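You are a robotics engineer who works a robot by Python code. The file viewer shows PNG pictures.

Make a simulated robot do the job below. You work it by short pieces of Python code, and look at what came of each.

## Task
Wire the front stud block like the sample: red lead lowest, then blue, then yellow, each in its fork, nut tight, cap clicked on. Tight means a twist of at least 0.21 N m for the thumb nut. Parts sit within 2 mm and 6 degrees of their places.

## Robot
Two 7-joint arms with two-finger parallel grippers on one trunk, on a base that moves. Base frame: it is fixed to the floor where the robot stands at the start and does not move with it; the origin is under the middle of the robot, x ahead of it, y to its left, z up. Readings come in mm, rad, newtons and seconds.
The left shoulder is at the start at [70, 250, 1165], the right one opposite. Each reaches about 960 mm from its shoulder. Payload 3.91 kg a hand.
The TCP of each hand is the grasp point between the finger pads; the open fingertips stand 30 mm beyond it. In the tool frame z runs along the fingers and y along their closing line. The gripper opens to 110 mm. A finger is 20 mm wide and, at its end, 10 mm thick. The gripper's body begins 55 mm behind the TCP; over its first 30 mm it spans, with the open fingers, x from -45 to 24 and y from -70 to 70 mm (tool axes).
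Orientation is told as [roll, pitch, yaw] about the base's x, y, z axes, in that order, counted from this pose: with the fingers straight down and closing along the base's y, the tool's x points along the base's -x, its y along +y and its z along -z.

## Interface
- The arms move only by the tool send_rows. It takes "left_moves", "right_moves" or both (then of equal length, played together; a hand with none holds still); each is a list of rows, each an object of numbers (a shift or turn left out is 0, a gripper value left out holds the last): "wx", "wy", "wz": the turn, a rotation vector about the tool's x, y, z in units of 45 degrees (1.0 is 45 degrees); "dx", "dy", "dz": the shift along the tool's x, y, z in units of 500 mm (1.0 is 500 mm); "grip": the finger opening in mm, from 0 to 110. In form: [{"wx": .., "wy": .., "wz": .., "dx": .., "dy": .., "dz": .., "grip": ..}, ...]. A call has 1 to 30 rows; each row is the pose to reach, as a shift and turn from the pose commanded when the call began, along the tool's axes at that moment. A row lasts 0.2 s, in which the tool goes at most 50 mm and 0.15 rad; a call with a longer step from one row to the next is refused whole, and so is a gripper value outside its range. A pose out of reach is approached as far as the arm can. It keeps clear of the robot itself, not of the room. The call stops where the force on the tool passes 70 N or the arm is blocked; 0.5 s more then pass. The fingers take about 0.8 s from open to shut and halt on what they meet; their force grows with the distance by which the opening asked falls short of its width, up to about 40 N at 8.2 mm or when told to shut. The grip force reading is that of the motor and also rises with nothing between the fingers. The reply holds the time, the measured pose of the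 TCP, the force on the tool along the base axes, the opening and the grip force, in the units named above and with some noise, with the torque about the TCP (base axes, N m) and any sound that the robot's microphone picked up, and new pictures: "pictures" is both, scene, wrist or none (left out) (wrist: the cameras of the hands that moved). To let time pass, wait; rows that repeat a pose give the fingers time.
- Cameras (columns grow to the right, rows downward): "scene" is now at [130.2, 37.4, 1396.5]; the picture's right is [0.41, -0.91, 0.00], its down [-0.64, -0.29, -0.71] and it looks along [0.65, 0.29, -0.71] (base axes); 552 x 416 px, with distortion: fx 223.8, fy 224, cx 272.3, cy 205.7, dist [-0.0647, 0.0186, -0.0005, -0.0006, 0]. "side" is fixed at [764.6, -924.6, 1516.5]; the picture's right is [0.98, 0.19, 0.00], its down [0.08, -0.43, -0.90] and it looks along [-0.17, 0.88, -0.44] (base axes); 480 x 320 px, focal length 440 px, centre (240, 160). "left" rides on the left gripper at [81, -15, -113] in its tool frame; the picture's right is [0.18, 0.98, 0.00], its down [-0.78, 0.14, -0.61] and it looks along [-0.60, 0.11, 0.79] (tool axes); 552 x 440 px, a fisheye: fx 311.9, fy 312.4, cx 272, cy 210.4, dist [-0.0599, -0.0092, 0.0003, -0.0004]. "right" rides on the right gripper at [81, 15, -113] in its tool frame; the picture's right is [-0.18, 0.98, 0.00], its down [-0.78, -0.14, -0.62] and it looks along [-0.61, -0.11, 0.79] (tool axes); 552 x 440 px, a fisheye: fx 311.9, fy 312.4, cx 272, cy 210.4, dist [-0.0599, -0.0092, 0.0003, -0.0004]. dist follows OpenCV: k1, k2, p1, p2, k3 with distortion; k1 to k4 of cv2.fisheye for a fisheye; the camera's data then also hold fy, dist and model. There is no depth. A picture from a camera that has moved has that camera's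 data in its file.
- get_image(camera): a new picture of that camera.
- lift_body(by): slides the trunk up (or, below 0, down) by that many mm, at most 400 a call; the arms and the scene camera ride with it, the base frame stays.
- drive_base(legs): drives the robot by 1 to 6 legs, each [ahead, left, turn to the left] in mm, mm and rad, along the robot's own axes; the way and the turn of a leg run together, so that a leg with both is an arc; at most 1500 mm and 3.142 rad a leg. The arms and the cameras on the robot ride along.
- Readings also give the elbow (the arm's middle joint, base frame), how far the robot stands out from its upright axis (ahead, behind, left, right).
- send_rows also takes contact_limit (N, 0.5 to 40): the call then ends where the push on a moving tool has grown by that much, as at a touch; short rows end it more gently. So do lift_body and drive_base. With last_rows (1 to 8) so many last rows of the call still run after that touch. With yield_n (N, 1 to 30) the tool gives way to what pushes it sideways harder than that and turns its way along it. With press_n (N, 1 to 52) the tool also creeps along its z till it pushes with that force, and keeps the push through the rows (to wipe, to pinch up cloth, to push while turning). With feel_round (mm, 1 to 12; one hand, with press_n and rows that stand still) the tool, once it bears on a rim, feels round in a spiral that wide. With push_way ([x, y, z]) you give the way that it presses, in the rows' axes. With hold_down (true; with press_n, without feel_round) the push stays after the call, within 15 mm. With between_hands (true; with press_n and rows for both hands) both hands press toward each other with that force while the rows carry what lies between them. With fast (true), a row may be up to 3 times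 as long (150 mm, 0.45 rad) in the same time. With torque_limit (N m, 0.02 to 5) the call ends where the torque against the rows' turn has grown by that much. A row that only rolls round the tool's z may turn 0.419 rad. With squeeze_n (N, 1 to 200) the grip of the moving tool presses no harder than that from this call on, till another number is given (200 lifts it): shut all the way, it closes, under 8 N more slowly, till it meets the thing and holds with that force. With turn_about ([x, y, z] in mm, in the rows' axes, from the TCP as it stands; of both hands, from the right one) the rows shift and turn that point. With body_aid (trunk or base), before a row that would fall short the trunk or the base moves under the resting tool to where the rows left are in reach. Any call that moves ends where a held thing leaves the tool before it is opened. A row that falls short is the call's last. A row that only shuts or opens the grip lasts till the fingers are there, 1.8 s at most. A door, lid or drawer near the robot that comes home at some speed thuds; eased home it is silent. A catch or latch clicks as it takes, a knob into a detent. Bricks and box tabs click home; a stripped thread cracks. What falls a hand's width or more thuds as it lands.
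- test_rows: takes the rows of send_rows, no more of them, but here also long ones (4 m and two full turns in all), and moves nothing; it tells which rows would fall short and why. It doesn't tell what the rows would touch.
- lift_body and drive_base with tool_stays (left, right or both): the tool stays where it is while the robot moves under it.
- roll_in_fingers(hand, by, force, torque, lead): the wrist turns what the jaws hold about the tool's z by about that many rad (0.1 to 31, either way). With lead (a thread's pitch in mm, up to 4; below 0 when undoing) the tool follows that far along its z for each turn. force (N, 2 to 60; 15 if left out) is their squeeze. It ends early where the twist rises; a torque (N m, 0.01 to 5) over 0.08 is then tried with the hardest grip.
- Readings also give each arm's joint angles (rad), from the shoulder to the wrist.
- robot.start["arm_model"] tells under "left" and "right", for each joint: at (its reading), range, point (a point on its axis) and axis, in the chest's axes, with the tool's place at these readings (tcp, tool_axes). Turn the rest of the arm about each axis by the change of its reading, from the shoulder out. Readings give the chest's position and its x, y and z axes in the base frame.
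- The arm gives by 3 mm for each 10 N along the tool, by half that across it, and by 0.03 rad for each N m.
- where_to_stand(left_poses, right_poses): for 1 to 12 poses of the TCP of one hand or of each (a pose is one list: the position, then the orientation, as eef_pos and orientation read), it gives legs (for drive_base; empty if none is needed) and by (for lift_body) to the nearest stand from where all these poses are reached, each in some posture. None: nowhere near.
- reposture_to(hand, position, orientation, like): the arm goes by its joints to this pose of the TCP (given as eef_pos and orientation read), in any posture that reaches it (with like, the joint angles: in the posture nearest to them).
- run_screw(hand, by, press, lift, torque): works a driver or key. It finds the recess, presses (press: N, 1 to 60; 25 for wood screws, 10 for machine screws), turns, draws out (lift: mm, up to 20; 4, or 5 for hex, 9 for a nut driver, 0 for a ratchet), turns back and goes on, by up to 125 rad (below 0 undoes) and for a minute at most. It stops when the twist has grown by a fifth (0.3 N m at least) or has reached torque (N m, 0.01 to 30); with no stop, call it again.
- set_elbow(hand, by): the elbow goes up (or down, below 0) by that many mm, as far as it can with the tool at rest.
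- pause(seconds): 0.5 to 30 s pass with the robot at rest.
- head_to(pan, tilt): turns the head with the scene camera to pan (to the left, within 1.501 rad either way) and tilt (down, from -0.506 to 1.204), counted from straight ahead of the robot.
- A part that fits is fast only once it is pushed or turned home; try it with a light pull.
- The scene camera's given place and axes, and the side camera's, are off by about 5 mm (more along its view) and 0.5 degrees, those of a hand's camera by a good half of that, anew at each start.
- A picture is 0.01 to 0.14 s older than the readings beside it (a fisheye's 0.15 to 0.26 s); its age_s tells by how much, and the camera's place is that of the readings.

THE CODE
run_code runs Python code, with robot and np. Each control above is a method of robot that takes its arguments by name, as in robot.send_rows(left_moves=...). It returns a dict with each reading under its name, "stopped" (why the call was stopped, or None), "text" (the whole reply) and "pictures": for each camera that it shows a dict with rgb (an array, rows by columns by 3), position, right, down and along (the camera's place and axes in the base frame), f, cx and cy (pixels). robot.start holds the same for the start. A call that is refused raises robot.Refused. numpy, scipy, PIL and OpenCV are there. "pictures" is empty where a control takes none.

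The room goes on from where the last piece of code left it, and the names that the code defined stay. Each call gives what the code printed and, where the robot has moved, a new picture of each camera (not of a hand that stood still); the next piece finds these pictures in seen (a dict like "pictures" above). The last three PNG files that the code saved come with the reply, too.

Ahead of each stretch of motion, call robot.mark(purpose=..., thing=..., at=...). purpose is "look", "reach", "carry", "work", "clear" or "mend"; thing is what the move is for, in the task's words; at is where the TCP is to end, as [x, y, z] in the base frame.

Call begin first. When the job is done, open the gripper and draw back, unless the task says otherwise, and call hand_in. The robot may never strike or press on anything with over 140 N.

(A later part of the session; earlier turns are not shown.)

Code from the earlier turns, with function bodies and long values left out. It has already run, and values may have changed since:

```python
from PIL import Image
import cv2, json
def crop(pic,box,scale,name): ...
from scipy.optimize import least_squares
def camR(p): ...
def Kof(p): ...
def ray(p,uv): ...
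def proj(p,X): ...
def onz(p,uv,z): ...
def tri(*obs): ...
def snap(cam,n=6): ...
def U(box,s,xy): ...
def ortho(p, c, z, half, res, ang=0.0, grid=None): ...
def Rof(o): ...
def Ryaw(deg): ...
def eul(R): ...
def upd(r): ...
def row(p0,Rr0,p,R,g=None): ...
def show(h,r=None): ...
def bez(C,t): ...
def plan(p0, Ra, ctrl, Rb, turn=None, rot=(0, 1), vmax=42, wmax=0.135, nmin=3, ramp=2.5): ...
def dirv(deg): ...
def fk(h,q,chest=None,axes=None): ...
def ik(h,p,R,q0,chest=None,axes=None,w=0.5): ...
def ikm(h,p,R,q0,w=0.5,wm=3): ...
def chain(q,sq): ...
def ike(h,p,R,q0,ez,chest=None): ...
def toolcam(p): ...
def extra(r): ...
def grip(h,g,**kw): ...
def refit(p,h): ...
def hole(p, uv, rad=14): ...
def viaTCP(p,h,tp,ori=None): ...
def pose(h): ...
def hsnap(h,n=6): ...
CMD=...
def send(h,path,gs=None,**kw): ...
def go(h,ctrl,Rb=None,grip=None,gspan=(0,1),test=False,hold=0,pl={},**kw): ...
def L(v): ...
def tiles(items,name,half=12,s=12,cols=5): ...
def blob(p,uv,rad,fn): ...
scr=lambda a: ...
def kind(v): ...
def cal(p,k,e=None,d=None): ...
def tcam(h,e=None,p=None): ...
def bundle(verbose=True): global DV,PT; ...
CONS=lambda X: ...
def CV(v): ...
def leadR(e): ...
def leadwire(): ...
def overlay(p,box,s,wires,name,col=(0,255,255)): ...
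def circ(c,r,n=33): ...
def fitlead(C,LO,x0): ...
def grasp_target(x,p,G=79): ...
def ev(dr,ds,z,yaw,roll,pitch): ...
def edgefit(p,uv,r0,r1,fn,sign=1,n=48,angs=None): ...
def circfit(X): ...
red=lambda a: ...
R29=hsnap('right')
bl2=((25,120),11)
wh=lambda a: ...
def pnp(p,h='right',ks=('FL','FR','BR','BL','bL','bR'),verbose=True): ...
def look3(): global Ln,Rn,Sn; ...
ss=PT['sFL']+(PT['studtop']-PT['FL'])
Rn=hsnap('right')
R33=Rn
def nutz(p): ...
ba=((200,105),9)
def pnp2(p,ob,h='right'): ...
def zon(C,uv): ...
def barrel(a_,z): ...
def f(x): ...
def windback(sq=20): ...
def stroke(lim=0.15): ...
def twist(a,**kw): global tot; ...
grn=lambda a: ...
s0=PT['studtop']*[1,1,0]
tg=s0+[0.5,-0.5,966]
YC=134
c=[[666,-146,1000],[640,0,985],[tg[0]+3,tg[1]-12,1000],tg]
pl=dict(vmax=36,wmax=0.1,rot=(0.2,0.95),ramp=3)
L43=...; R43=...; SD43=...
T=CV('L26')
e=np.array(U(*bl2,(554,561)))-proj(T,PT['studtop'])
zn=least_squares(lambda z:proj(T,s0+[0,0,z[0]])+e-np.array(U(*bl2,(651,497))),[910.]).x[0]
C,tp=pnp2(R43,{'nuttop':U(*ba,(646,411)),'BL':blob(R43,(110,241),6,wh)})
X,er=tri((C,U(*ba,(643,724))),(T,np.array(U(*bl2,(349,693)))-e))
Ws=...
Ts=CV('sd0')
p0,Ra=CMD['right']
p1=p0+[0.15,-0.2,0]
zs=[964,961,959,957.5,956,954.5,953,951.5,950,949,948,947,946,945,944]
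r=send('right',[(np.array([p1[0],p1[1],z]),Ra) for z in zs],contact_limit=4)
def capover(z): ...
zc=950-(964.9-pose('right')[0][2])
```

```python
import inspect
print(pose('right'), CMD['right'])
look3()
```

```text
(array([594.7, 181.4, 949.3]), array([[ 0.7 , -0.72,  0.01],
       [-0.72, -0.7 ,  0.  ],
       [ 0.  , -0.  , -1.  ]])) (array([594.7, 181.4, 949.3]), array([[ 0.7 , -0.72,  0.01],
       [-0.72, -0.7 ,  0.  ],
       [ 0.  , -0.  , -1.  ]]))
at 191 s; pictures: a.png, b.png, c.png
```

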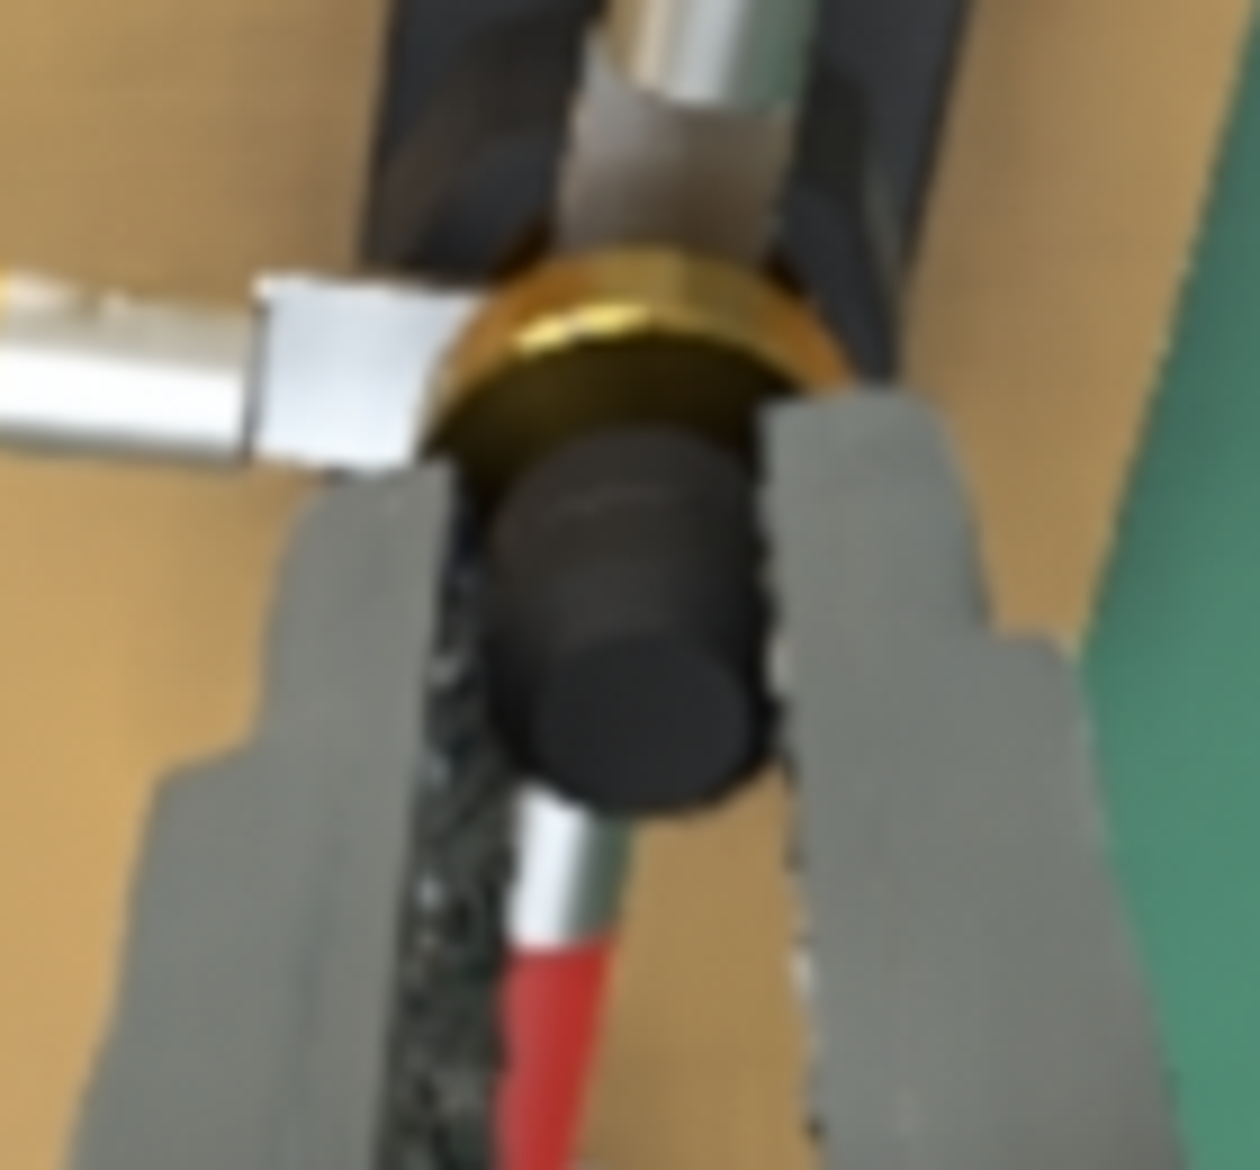

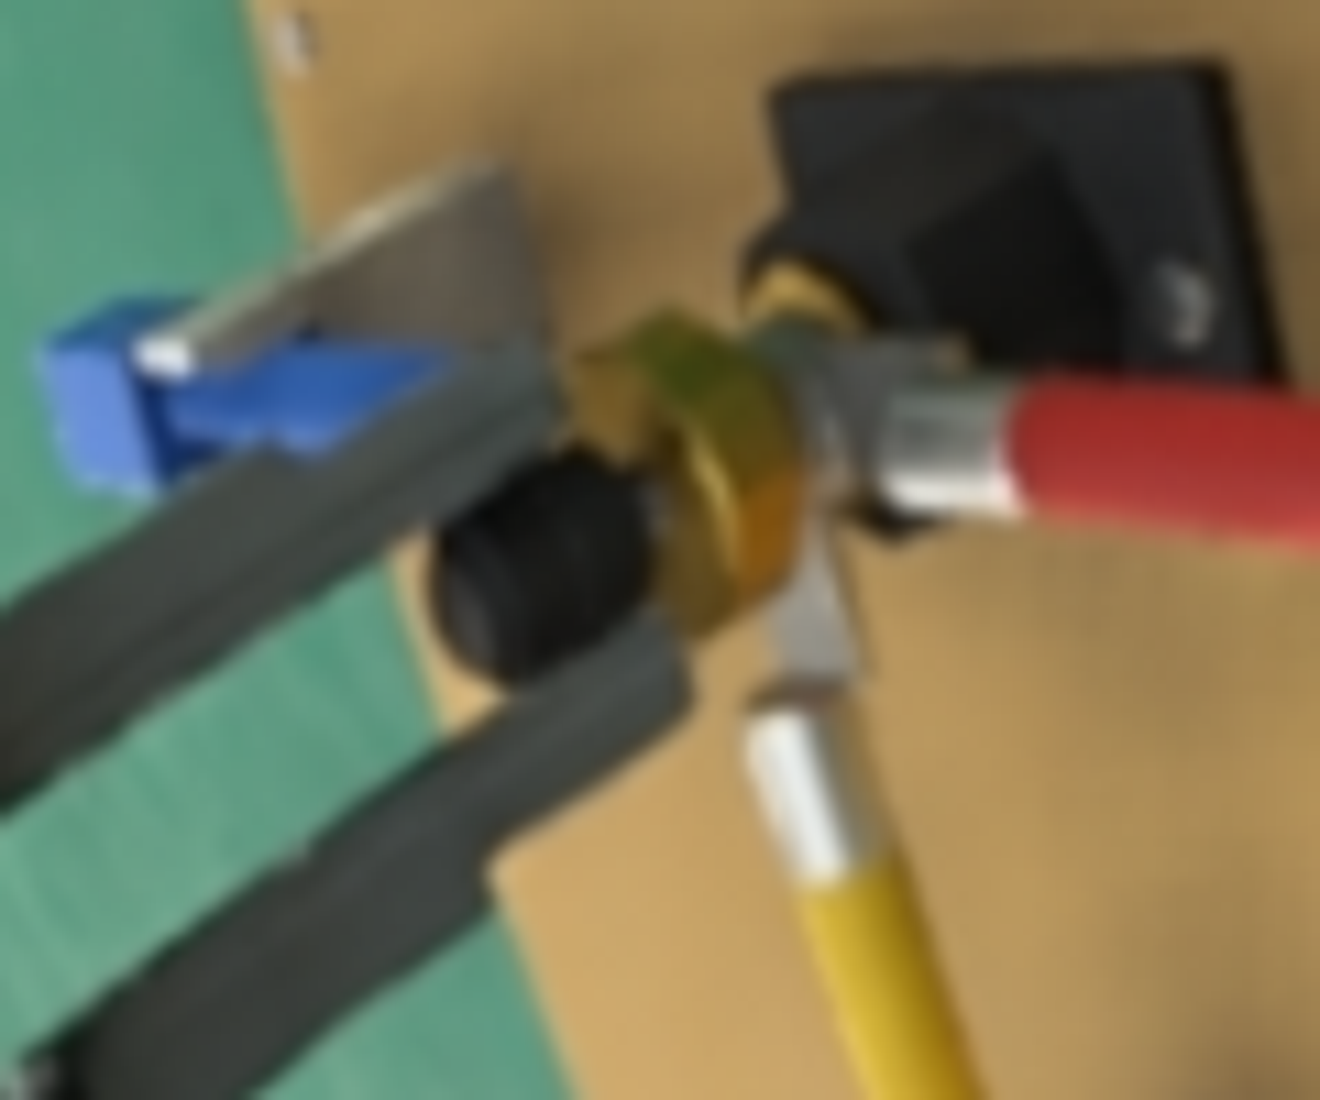

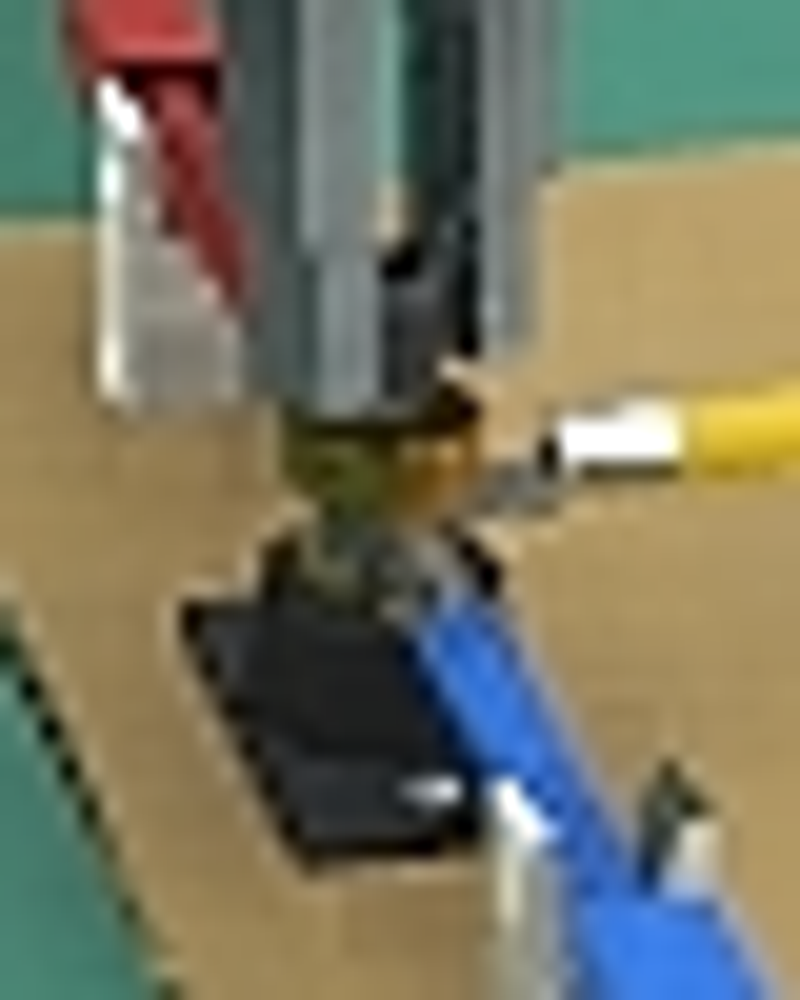

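```python
robot.mark(purpose='work',thing='cap',at=[594,181,945])
r=upd(robot.send_rows(right_moves=[dict(dz=0)]*7, press_n=20))
show('right',r); extra(r); print(r['text'][:1500])
CMD['right']=pose('right')
look3(); capover(930.5)
```

```text
right t 192.8 pos [593.8, 182.0, 948.3] ori [ -0.4    0.17 134.01] F [-3.2, -0.9, 18.8] T [-0.07, 0.08, -0.03] gap 16.9 gf 34.9 stop None
   q [1.642, -0.166, -1.758, 1.114, -1.426, 1.421, 2.066] elbow [460.0, -162.6, 1192.7]
   extra {'left_mean force': [0.2, -0.03, -0.08], 'right_mean force': [-1.76, -1.27, 16.42], "right joints allow a turn about the tool's z of": [0.873, -5.061], 'heard': 'snap'}
time_s: 192.8
left_eef_pos: [483.2, 371.8, 959.6]
left_orientation: [-0.38, -0.001, 0.179]
left_wrist_force: [0.1, 0.2, -0.4]
left_mean force: [0.2, -0.03, -0.08]
left_ft_torque: [0.03, -0.01, 0.03]
left_finger_gap: 28.1
left_grasp_force: 0.1
left_joint angles: [1.255, 1.389, -1.302, 2.026, 1.772, -1.286, 0.768]
left_elbow: [157.3, 641.7, 1143.4]
right_eef_pos: [593.8, 182.0, 948.3]
right_orientation: [-0.007, 0.003, 2.339]
right_wrist_force: [-3.2, -0.9, 18.8]
right_mean force: [-1.76, -1.27, 16.42]
right_ft_torque: [-0.07, 0.08, -0.03]
right_finger_gap: 16.9
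right_grasp_force: 34.9
right_joint angles: [1.642, -0.166, -1.758, 1.114, -1.426, 1.421, 2.066]
right_elbow: [460.0, -162.6, 1192.7]
right joints allow a turn about the tool's z of: [0.873, -5.061]
trunk travel left (down, up): [-602.0, 338.0]
robot x, y, heading: [2.1, 1.5, -0.004]
stands out: [661.0, 290.0, 717.0, 317.0]
chest position: [2.8, 1.6, 1166.8]
chest axes: [[1.0, 0.0, -0.0017], [0.0, 1.0, -0.0017], [0.0017, 0.0017, 1.0]]
head pan, tilt: [0.428, 0.78]
heard: snap
at 193 s; pictures: scene, side, a.png, c.png, b.png
```

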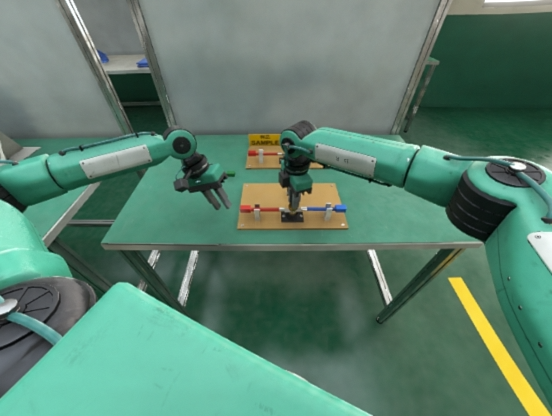

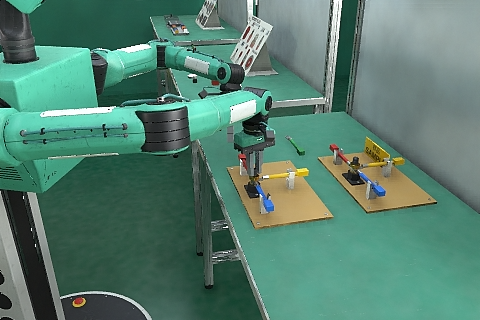

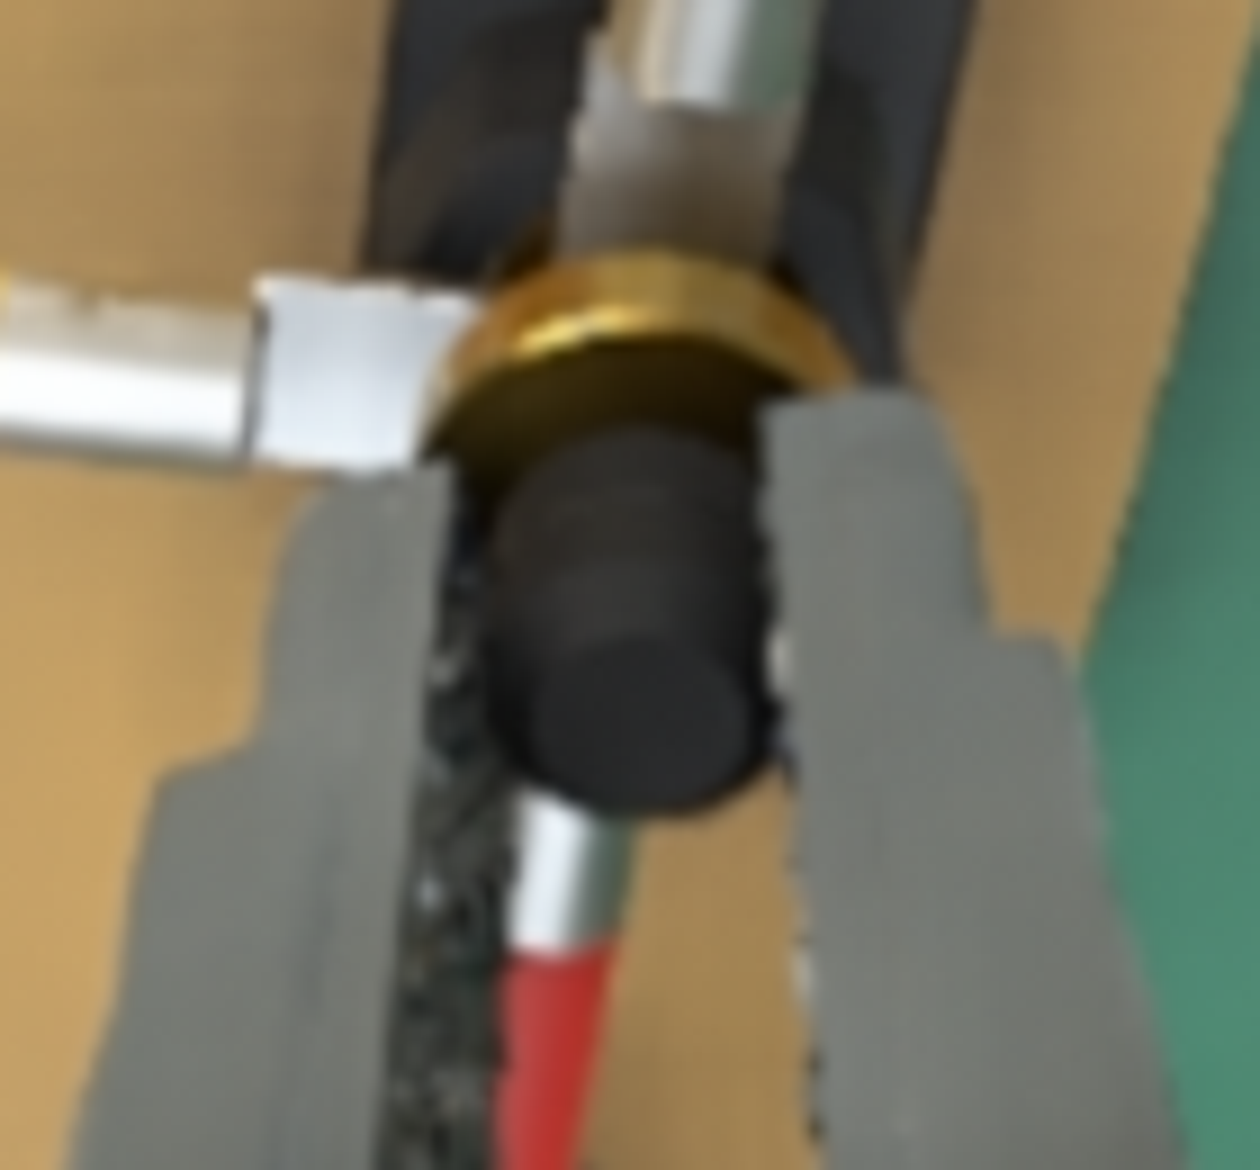

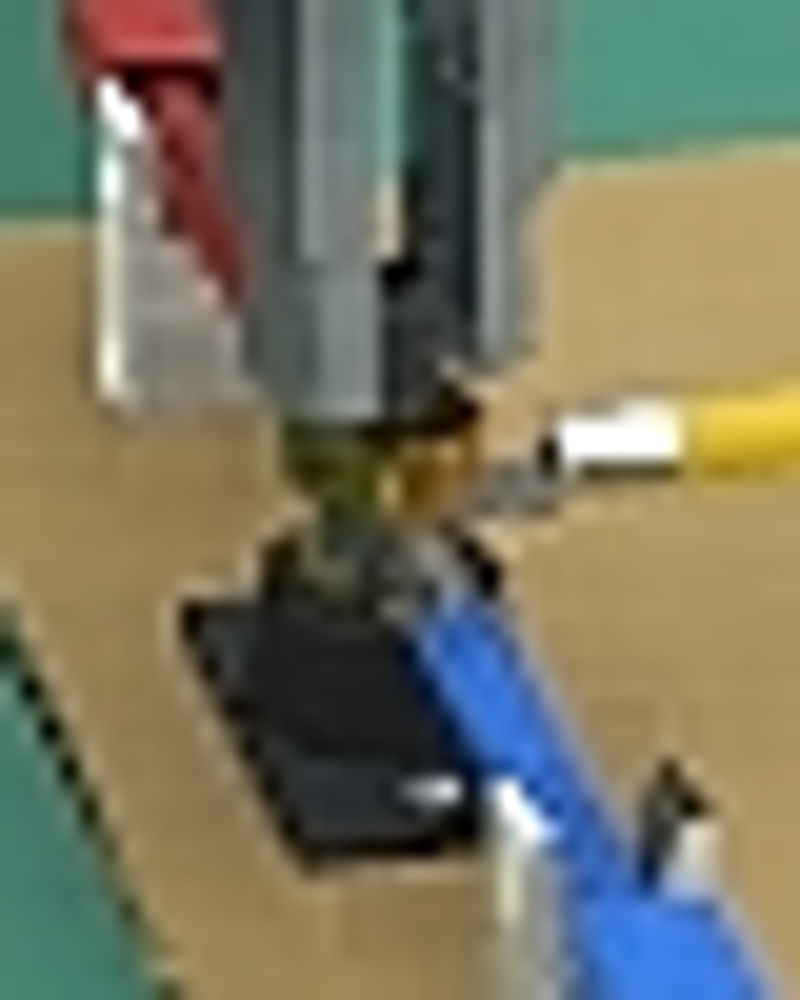

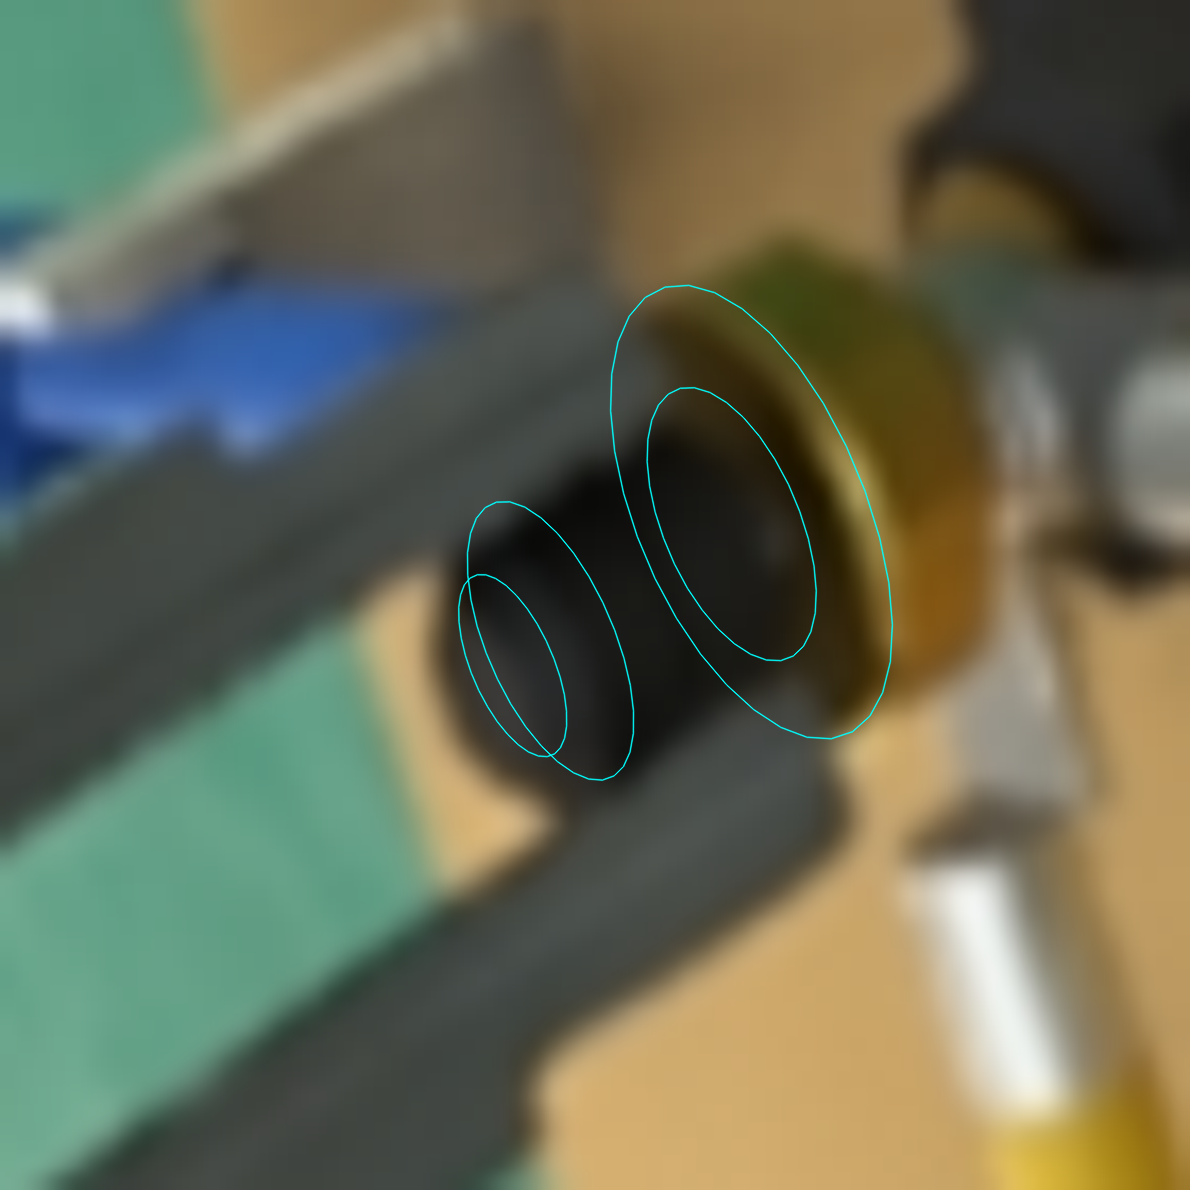

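```python
look3(); capover(932.8)
print(s0, PT.keys(), PT['nuttop'])
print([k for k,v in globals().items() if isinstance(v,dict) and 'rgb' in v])
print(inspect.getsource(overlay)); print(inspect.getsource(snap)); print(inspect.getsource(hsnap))
crop(Sn,(340,148,372,188),25,'c.png')
```

```text
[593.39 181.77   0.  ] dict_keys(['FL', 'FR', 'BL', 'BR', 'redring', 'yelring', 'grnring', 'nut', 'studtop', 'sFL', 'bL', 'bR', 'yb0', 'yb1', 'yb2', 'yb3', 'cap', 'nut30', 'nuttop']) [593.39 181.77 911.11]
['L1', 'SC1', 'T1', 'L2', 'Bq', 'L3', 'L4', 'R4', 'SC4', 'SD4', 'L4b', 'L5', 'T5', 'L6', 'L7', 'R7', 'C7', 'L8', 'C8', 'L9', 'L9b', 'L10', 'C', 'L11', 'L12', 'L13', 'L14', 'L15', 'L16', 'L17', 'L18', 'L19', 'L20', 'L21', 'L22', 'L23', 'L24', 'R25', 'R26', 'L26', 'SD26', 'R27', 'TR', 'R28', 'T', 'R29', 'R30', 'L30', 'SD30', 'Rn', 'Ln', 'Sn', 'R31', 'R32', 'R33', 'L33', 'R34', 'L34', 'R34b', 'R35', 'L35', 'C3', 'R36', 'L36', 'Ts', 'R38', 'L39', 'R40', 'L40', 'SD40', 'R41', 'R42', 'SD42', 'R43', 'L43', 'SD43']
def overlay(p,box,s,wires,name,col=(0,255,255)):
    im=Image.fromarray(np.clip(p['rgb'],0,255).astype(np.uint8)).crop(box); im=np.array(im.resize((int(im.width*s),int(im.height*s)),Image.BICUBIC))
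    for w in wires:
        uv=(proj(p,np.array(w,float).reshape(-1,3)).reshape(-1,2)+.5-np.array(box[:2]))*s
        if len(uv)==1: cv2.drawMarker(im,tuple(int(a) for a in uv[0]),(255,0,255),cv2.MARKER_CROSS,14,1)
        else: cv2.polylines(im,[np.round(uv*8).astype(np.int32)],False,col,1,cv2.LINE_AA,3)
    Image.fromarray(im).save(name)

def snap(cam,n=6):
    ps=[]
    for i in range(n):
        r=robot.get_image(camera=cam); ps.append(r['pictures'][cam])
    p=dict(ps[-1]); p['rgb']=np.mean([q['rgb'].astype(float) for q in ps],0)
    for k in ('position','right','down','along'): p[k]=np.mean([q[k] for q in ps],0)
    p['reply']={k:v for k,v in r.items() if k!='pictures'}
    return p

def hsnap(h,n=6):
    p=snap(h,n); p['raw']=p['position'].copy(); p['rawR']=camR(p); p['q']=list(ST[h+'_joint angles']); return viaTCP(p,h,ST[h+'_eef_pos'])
at 193 s; pictures: a.png, b.png, c.png
```

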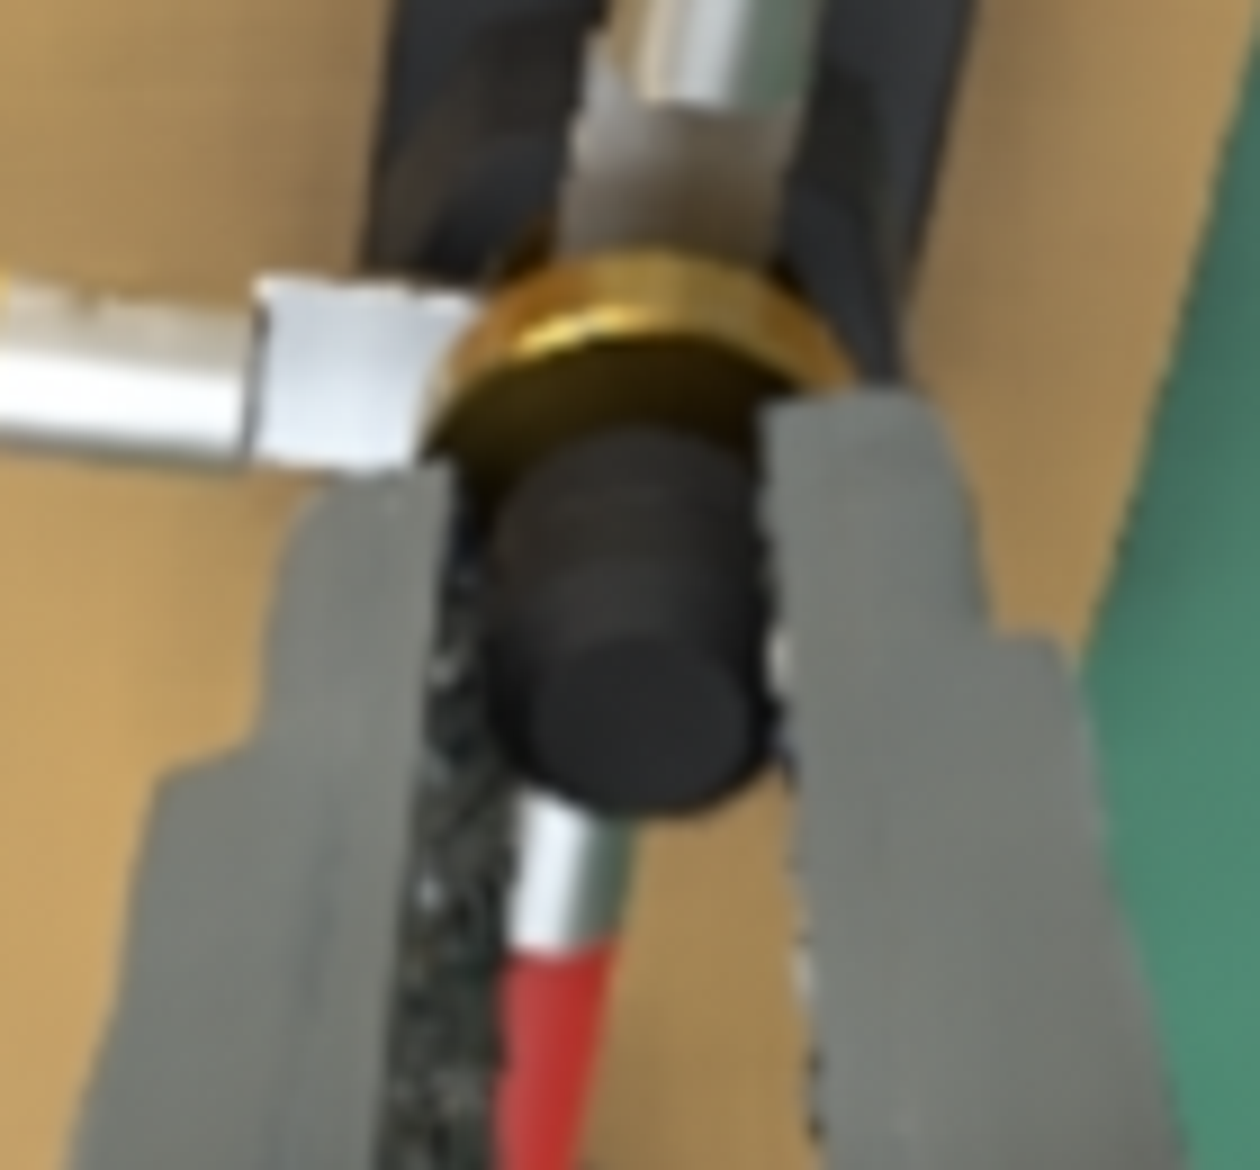

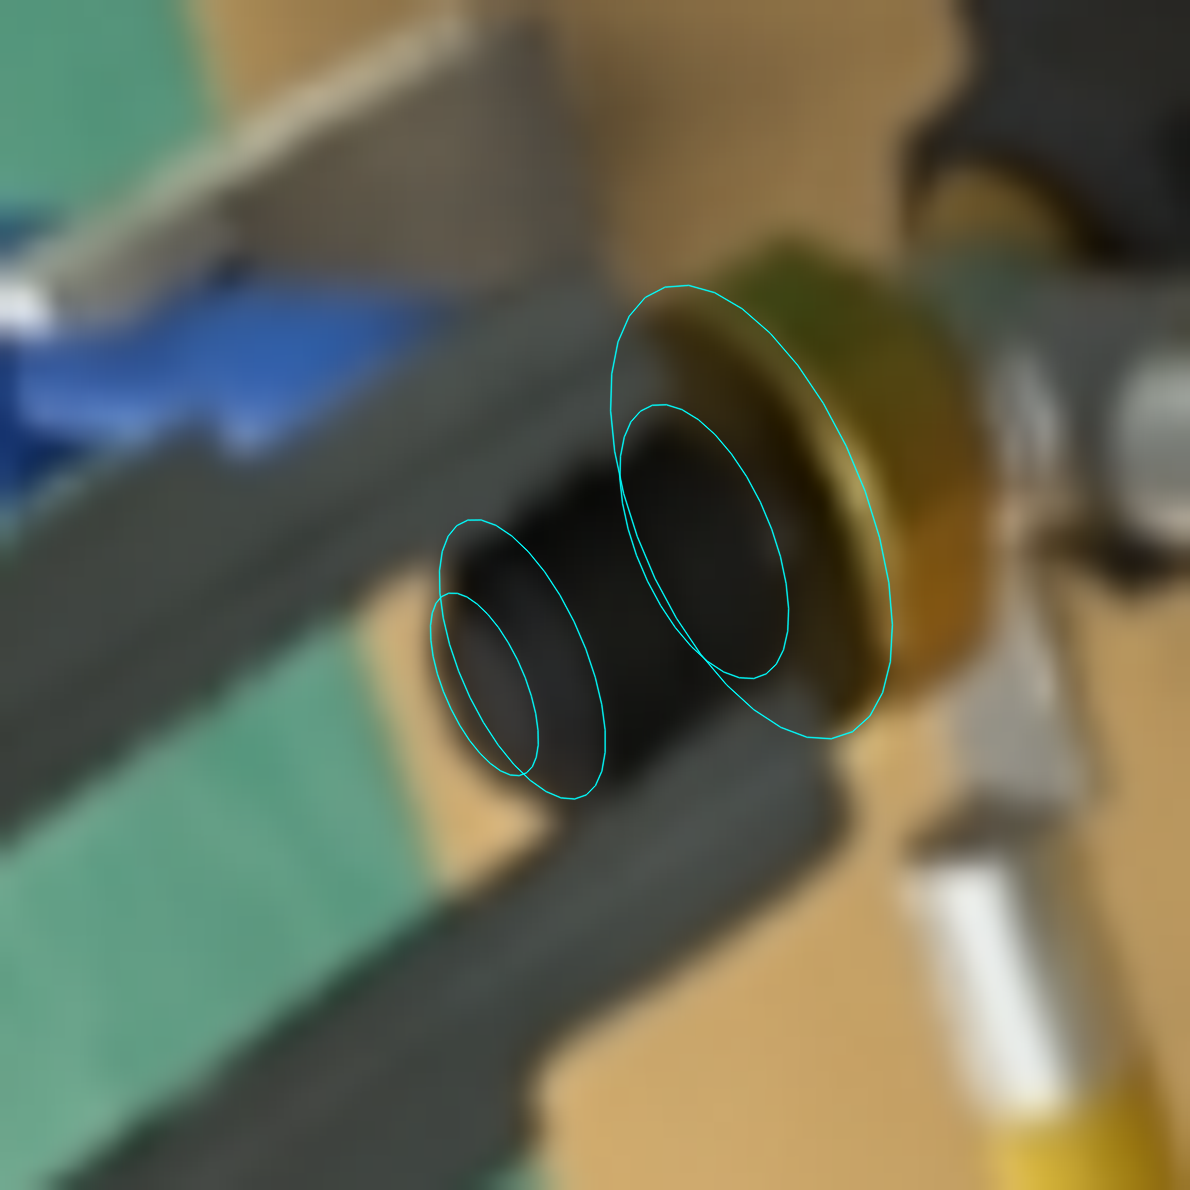

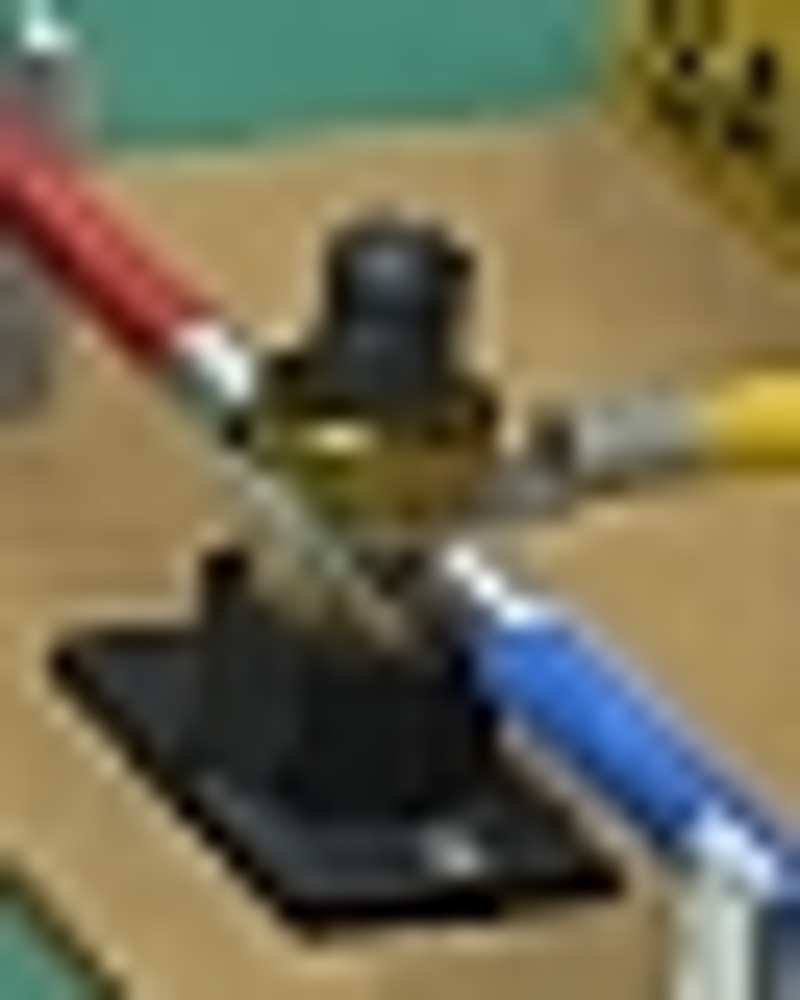

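```python
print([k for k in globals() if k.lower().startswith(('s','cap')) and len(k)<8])
for k in ('ss','sS','s1','sst'):
    if k in globals(): print(k, globals()[k] if np.size(globals()[k])<10 else '...')
print({k:np.round(v,1) for k,v in PT.items()})
Image.fromarray(np.hstack([Ln['rgb'],Rn['rgb']]).astype(np.uint8)).resize((1656,660),Image.BICUBIC).save('a.png')
```

```text
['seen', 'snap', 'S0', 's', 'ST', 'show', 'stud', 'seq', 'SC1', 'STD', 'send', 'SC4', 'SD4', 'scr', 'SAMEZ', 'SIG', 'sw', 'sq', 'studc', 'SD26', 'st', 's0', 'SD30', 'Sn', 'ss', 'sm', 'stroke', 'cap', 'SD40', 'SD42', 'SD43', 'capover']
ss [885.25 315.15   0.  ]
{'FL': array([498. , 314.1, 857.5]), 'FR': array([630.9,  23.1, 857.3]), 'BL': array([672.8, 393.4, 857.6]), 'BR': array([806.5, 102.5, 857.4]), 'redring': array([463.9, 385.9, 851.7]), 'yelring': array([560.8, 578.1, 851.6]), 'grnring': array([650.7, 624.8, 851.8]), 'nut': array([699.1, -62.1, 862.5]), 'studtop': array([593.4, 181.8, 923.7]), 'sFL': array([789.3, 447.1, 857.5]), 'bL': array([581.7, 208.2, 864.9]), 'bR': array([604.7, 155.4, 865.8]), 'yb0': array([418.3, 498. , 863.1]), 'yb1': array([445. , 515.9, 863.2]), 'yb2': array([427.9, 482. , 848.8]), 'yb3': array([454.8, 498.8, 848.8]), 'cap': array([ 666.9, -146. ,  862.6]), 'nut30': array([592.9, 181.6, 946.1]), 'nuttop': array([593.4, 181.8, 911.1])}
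at 193 s; pictures: a.png
```

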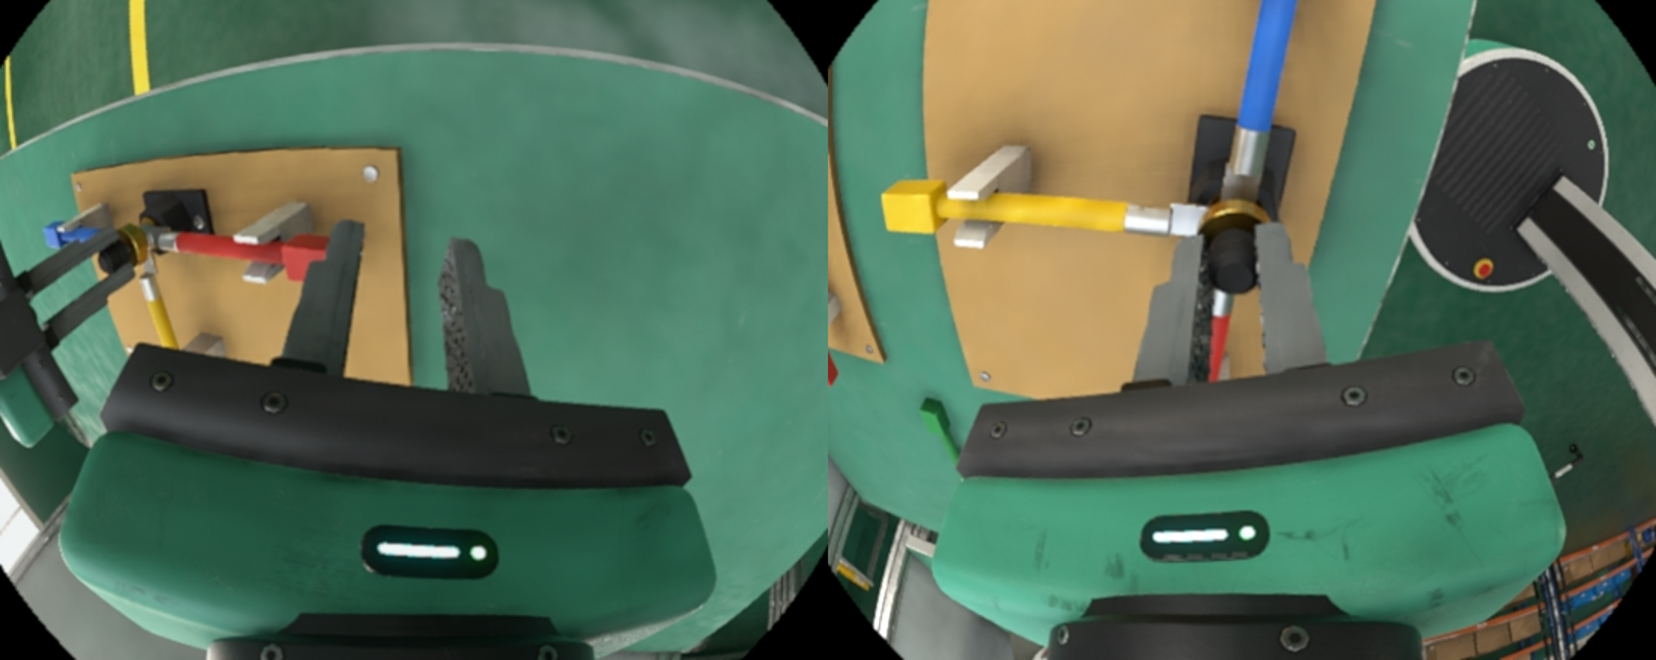

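```python
names=[k for k,v in list(globals().items()) if isinstance(v,dict) and 'rgb' in v]
tiles=[]
for k in names:
    p=globals()[k]
    try:
        X=ss+[0,0,920]
        uv=proj(p,X[None]).reshape(-1)
        d=np.linalg.norm(X-p['position']); 
        H,W=p['rgb'].shape[:2]
        if np.dot(X-p['position'],p['along'])>0 and 15<uv[0]<W-15 and 15<uv[1]<H-15:
            print(k,uv.round(),round(d))
            u,v=uv.round().astype(int)
            im=np.array(Image.fromarray(np.clip(p['rgb'],0,255).astype(np.uint8)).crop((u-25,v-25,u+25,v+25)).resize((250,250),Image.BICUBIC))
            cv2.putText(im,k,(5,20),0,.6,(255,255,255),1); tiles.append(im)
    except Exception as e: print(k,e)
while len(tiles)%6: tiles.append(np.zeros((250,250,3),np.uint8))
Image.fromarray(np.vstack([np.hstack(tiles[i:i+6]) for i in range(0,len(tiles),6)])).save('a.png')
```

```text
SC1 [287. 149.] 934
R4 [421. 295.] 778
SC4 [287. 149.] 934
SD4 [355. 163.] 1381
R7 [421. 295.] 778
L23 [233. 355.] 357
L24 [231. 378.] 343
R25 [421. 295.] 778
R26 [508. 344.] 487
L26 [163. 355.] 514
SD26 [355. 163.] 1381
R27 [515. 358.] 478
R28 [517. 366.] 475
T [161. 355.] 514
R29 [517. 365.] 476
R30 [205. 369.] 430
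L30 [164. 355.] 514
SD30 [355. 163.] 1381
Ln [164. 355.] 515
Sn [355. 163.] 1381
R31 [205. 386.] 420
R32 [205. 387.] 420
R33 [508. 310.] 388
L33 [163. 355.] 515
L34 [163. 355.] 515
L35 [163. 355.] 514
C3 [508. 310.] 391
L36 [163. 355.] 514
Ts [355. 161.] 1389
L39 [163. 355.] 514
L40 [163. 355.] 514
SD40 [355. 163.] 1381
SD42 [355. 163.] 1381
L43 [163. 355.] 515
SD43 [355. 163.] 1381
at 193 s; pictures: a.png
```

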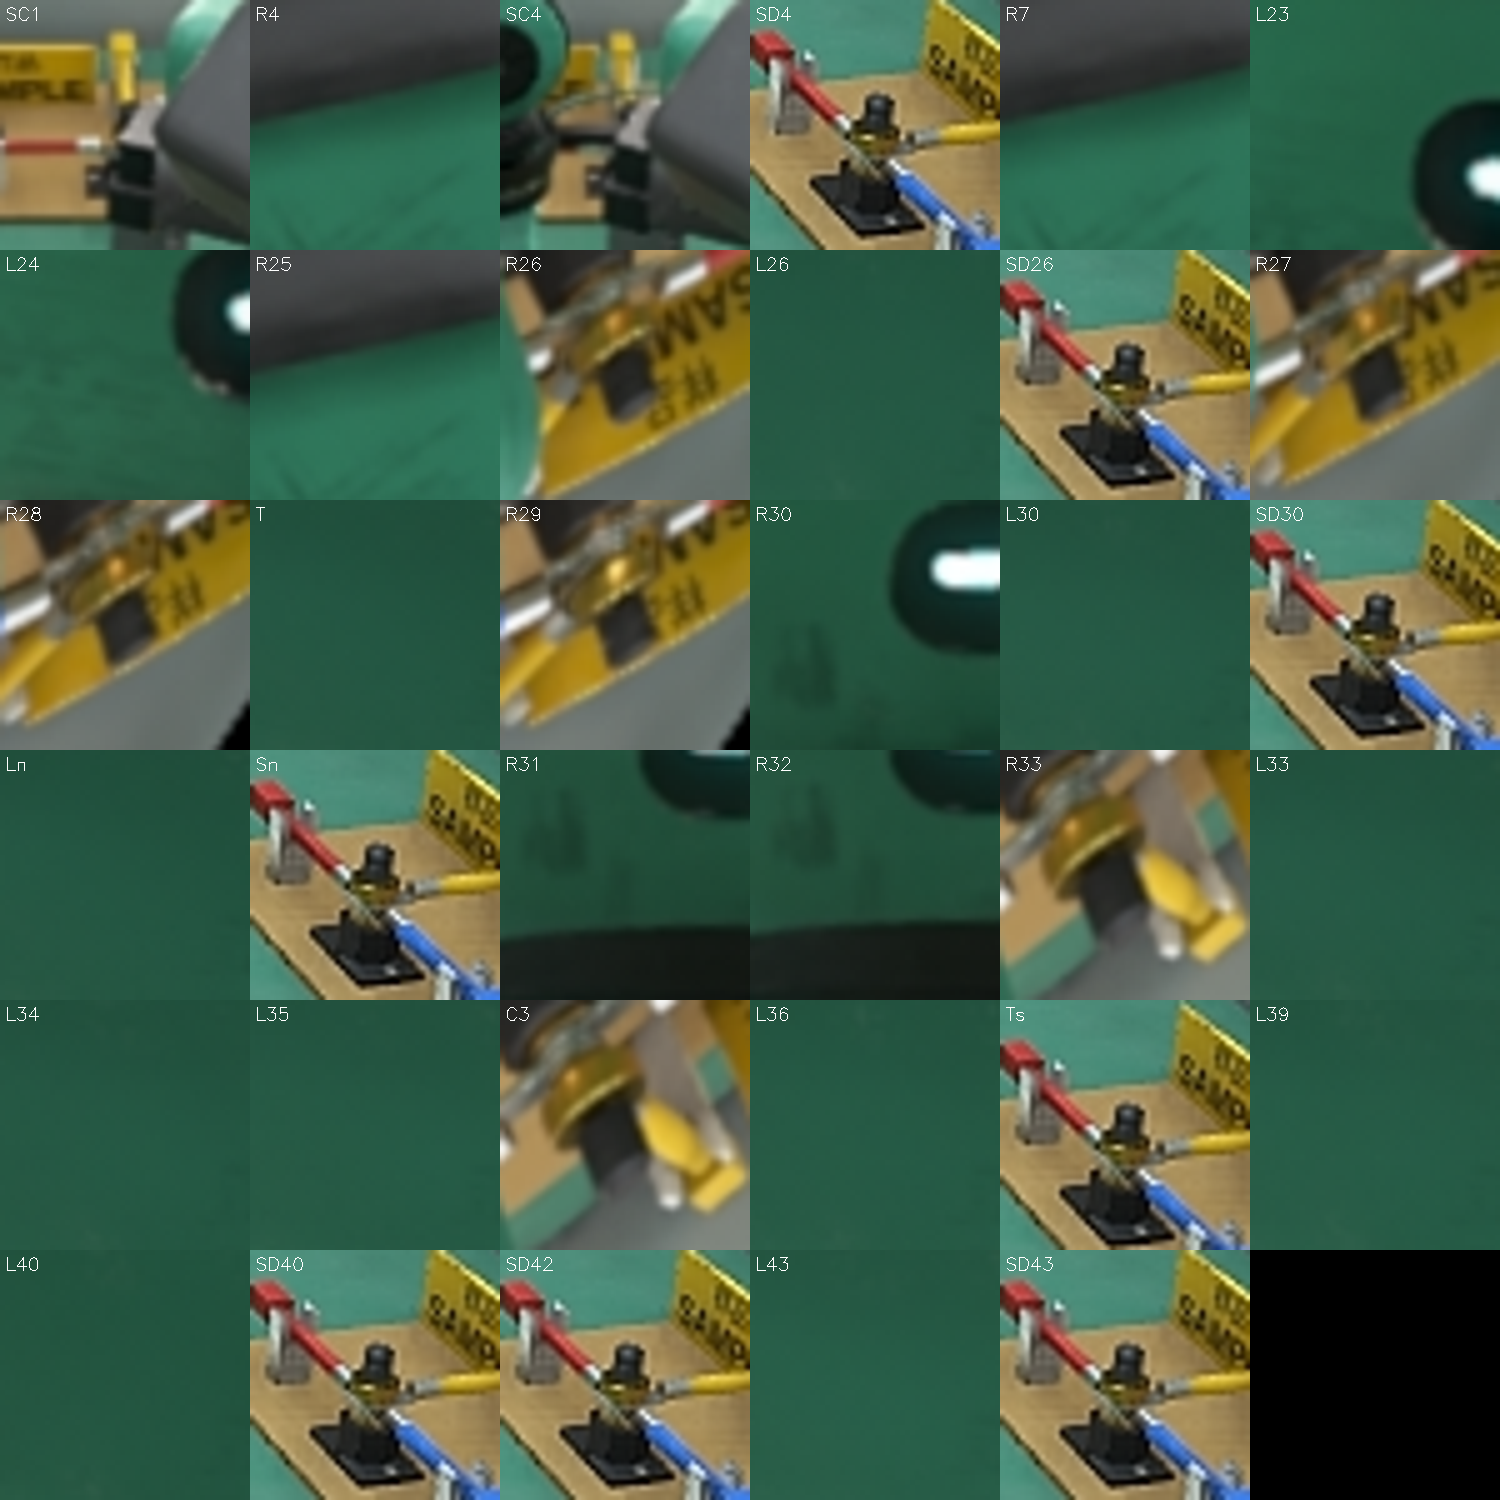

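```python
def capw(s,z,nt=911.1):
    X=s+[0,0,z]
    return [circ(X,5.8),circ(X-[0,0,3],8.9),circ(X-[0,0,18],8.9),circ(s+[0,0,nt],14.8),circ(s+[0,0,nt-10],15.5)]
rows_=[]
for z in (930.5,932.8):
    t=[]
    for p,hw in ((R29,16),(R33,20),(Ts,12)):
        u,v=proj(p,(ss+[0,0,917])[None]).reshape(-1).round().astype(int)
        overlay(p,(u-hw,v-hw,u+hw,v+hw),560/(2*hw),capw(ss,z),'t.png'); t.append(np.array(Image.open('t.png').resize((560,560))))
    rows_.append(np.hstack(t))
t=[]
for p,hw in ((R29,16),(R33,20),(Ts,12)):
    u,v=proj(p,(ss+[0,0,917])[None]).reshape(-1).round().astype(int)
    overlay(p,(u-hw,v-hw,u+hw,v+hw),560/(2*hw),[],'t.png'); t.append(np.array(Image.open('t.png').resize((560,560))))
rows_.append(np.hstack(t))
import os; os.remove('t.png')
Image.fromarray(np.vstack(rows_)).save('a.png')
```

```text
at 193 s; pictures: a.png
```

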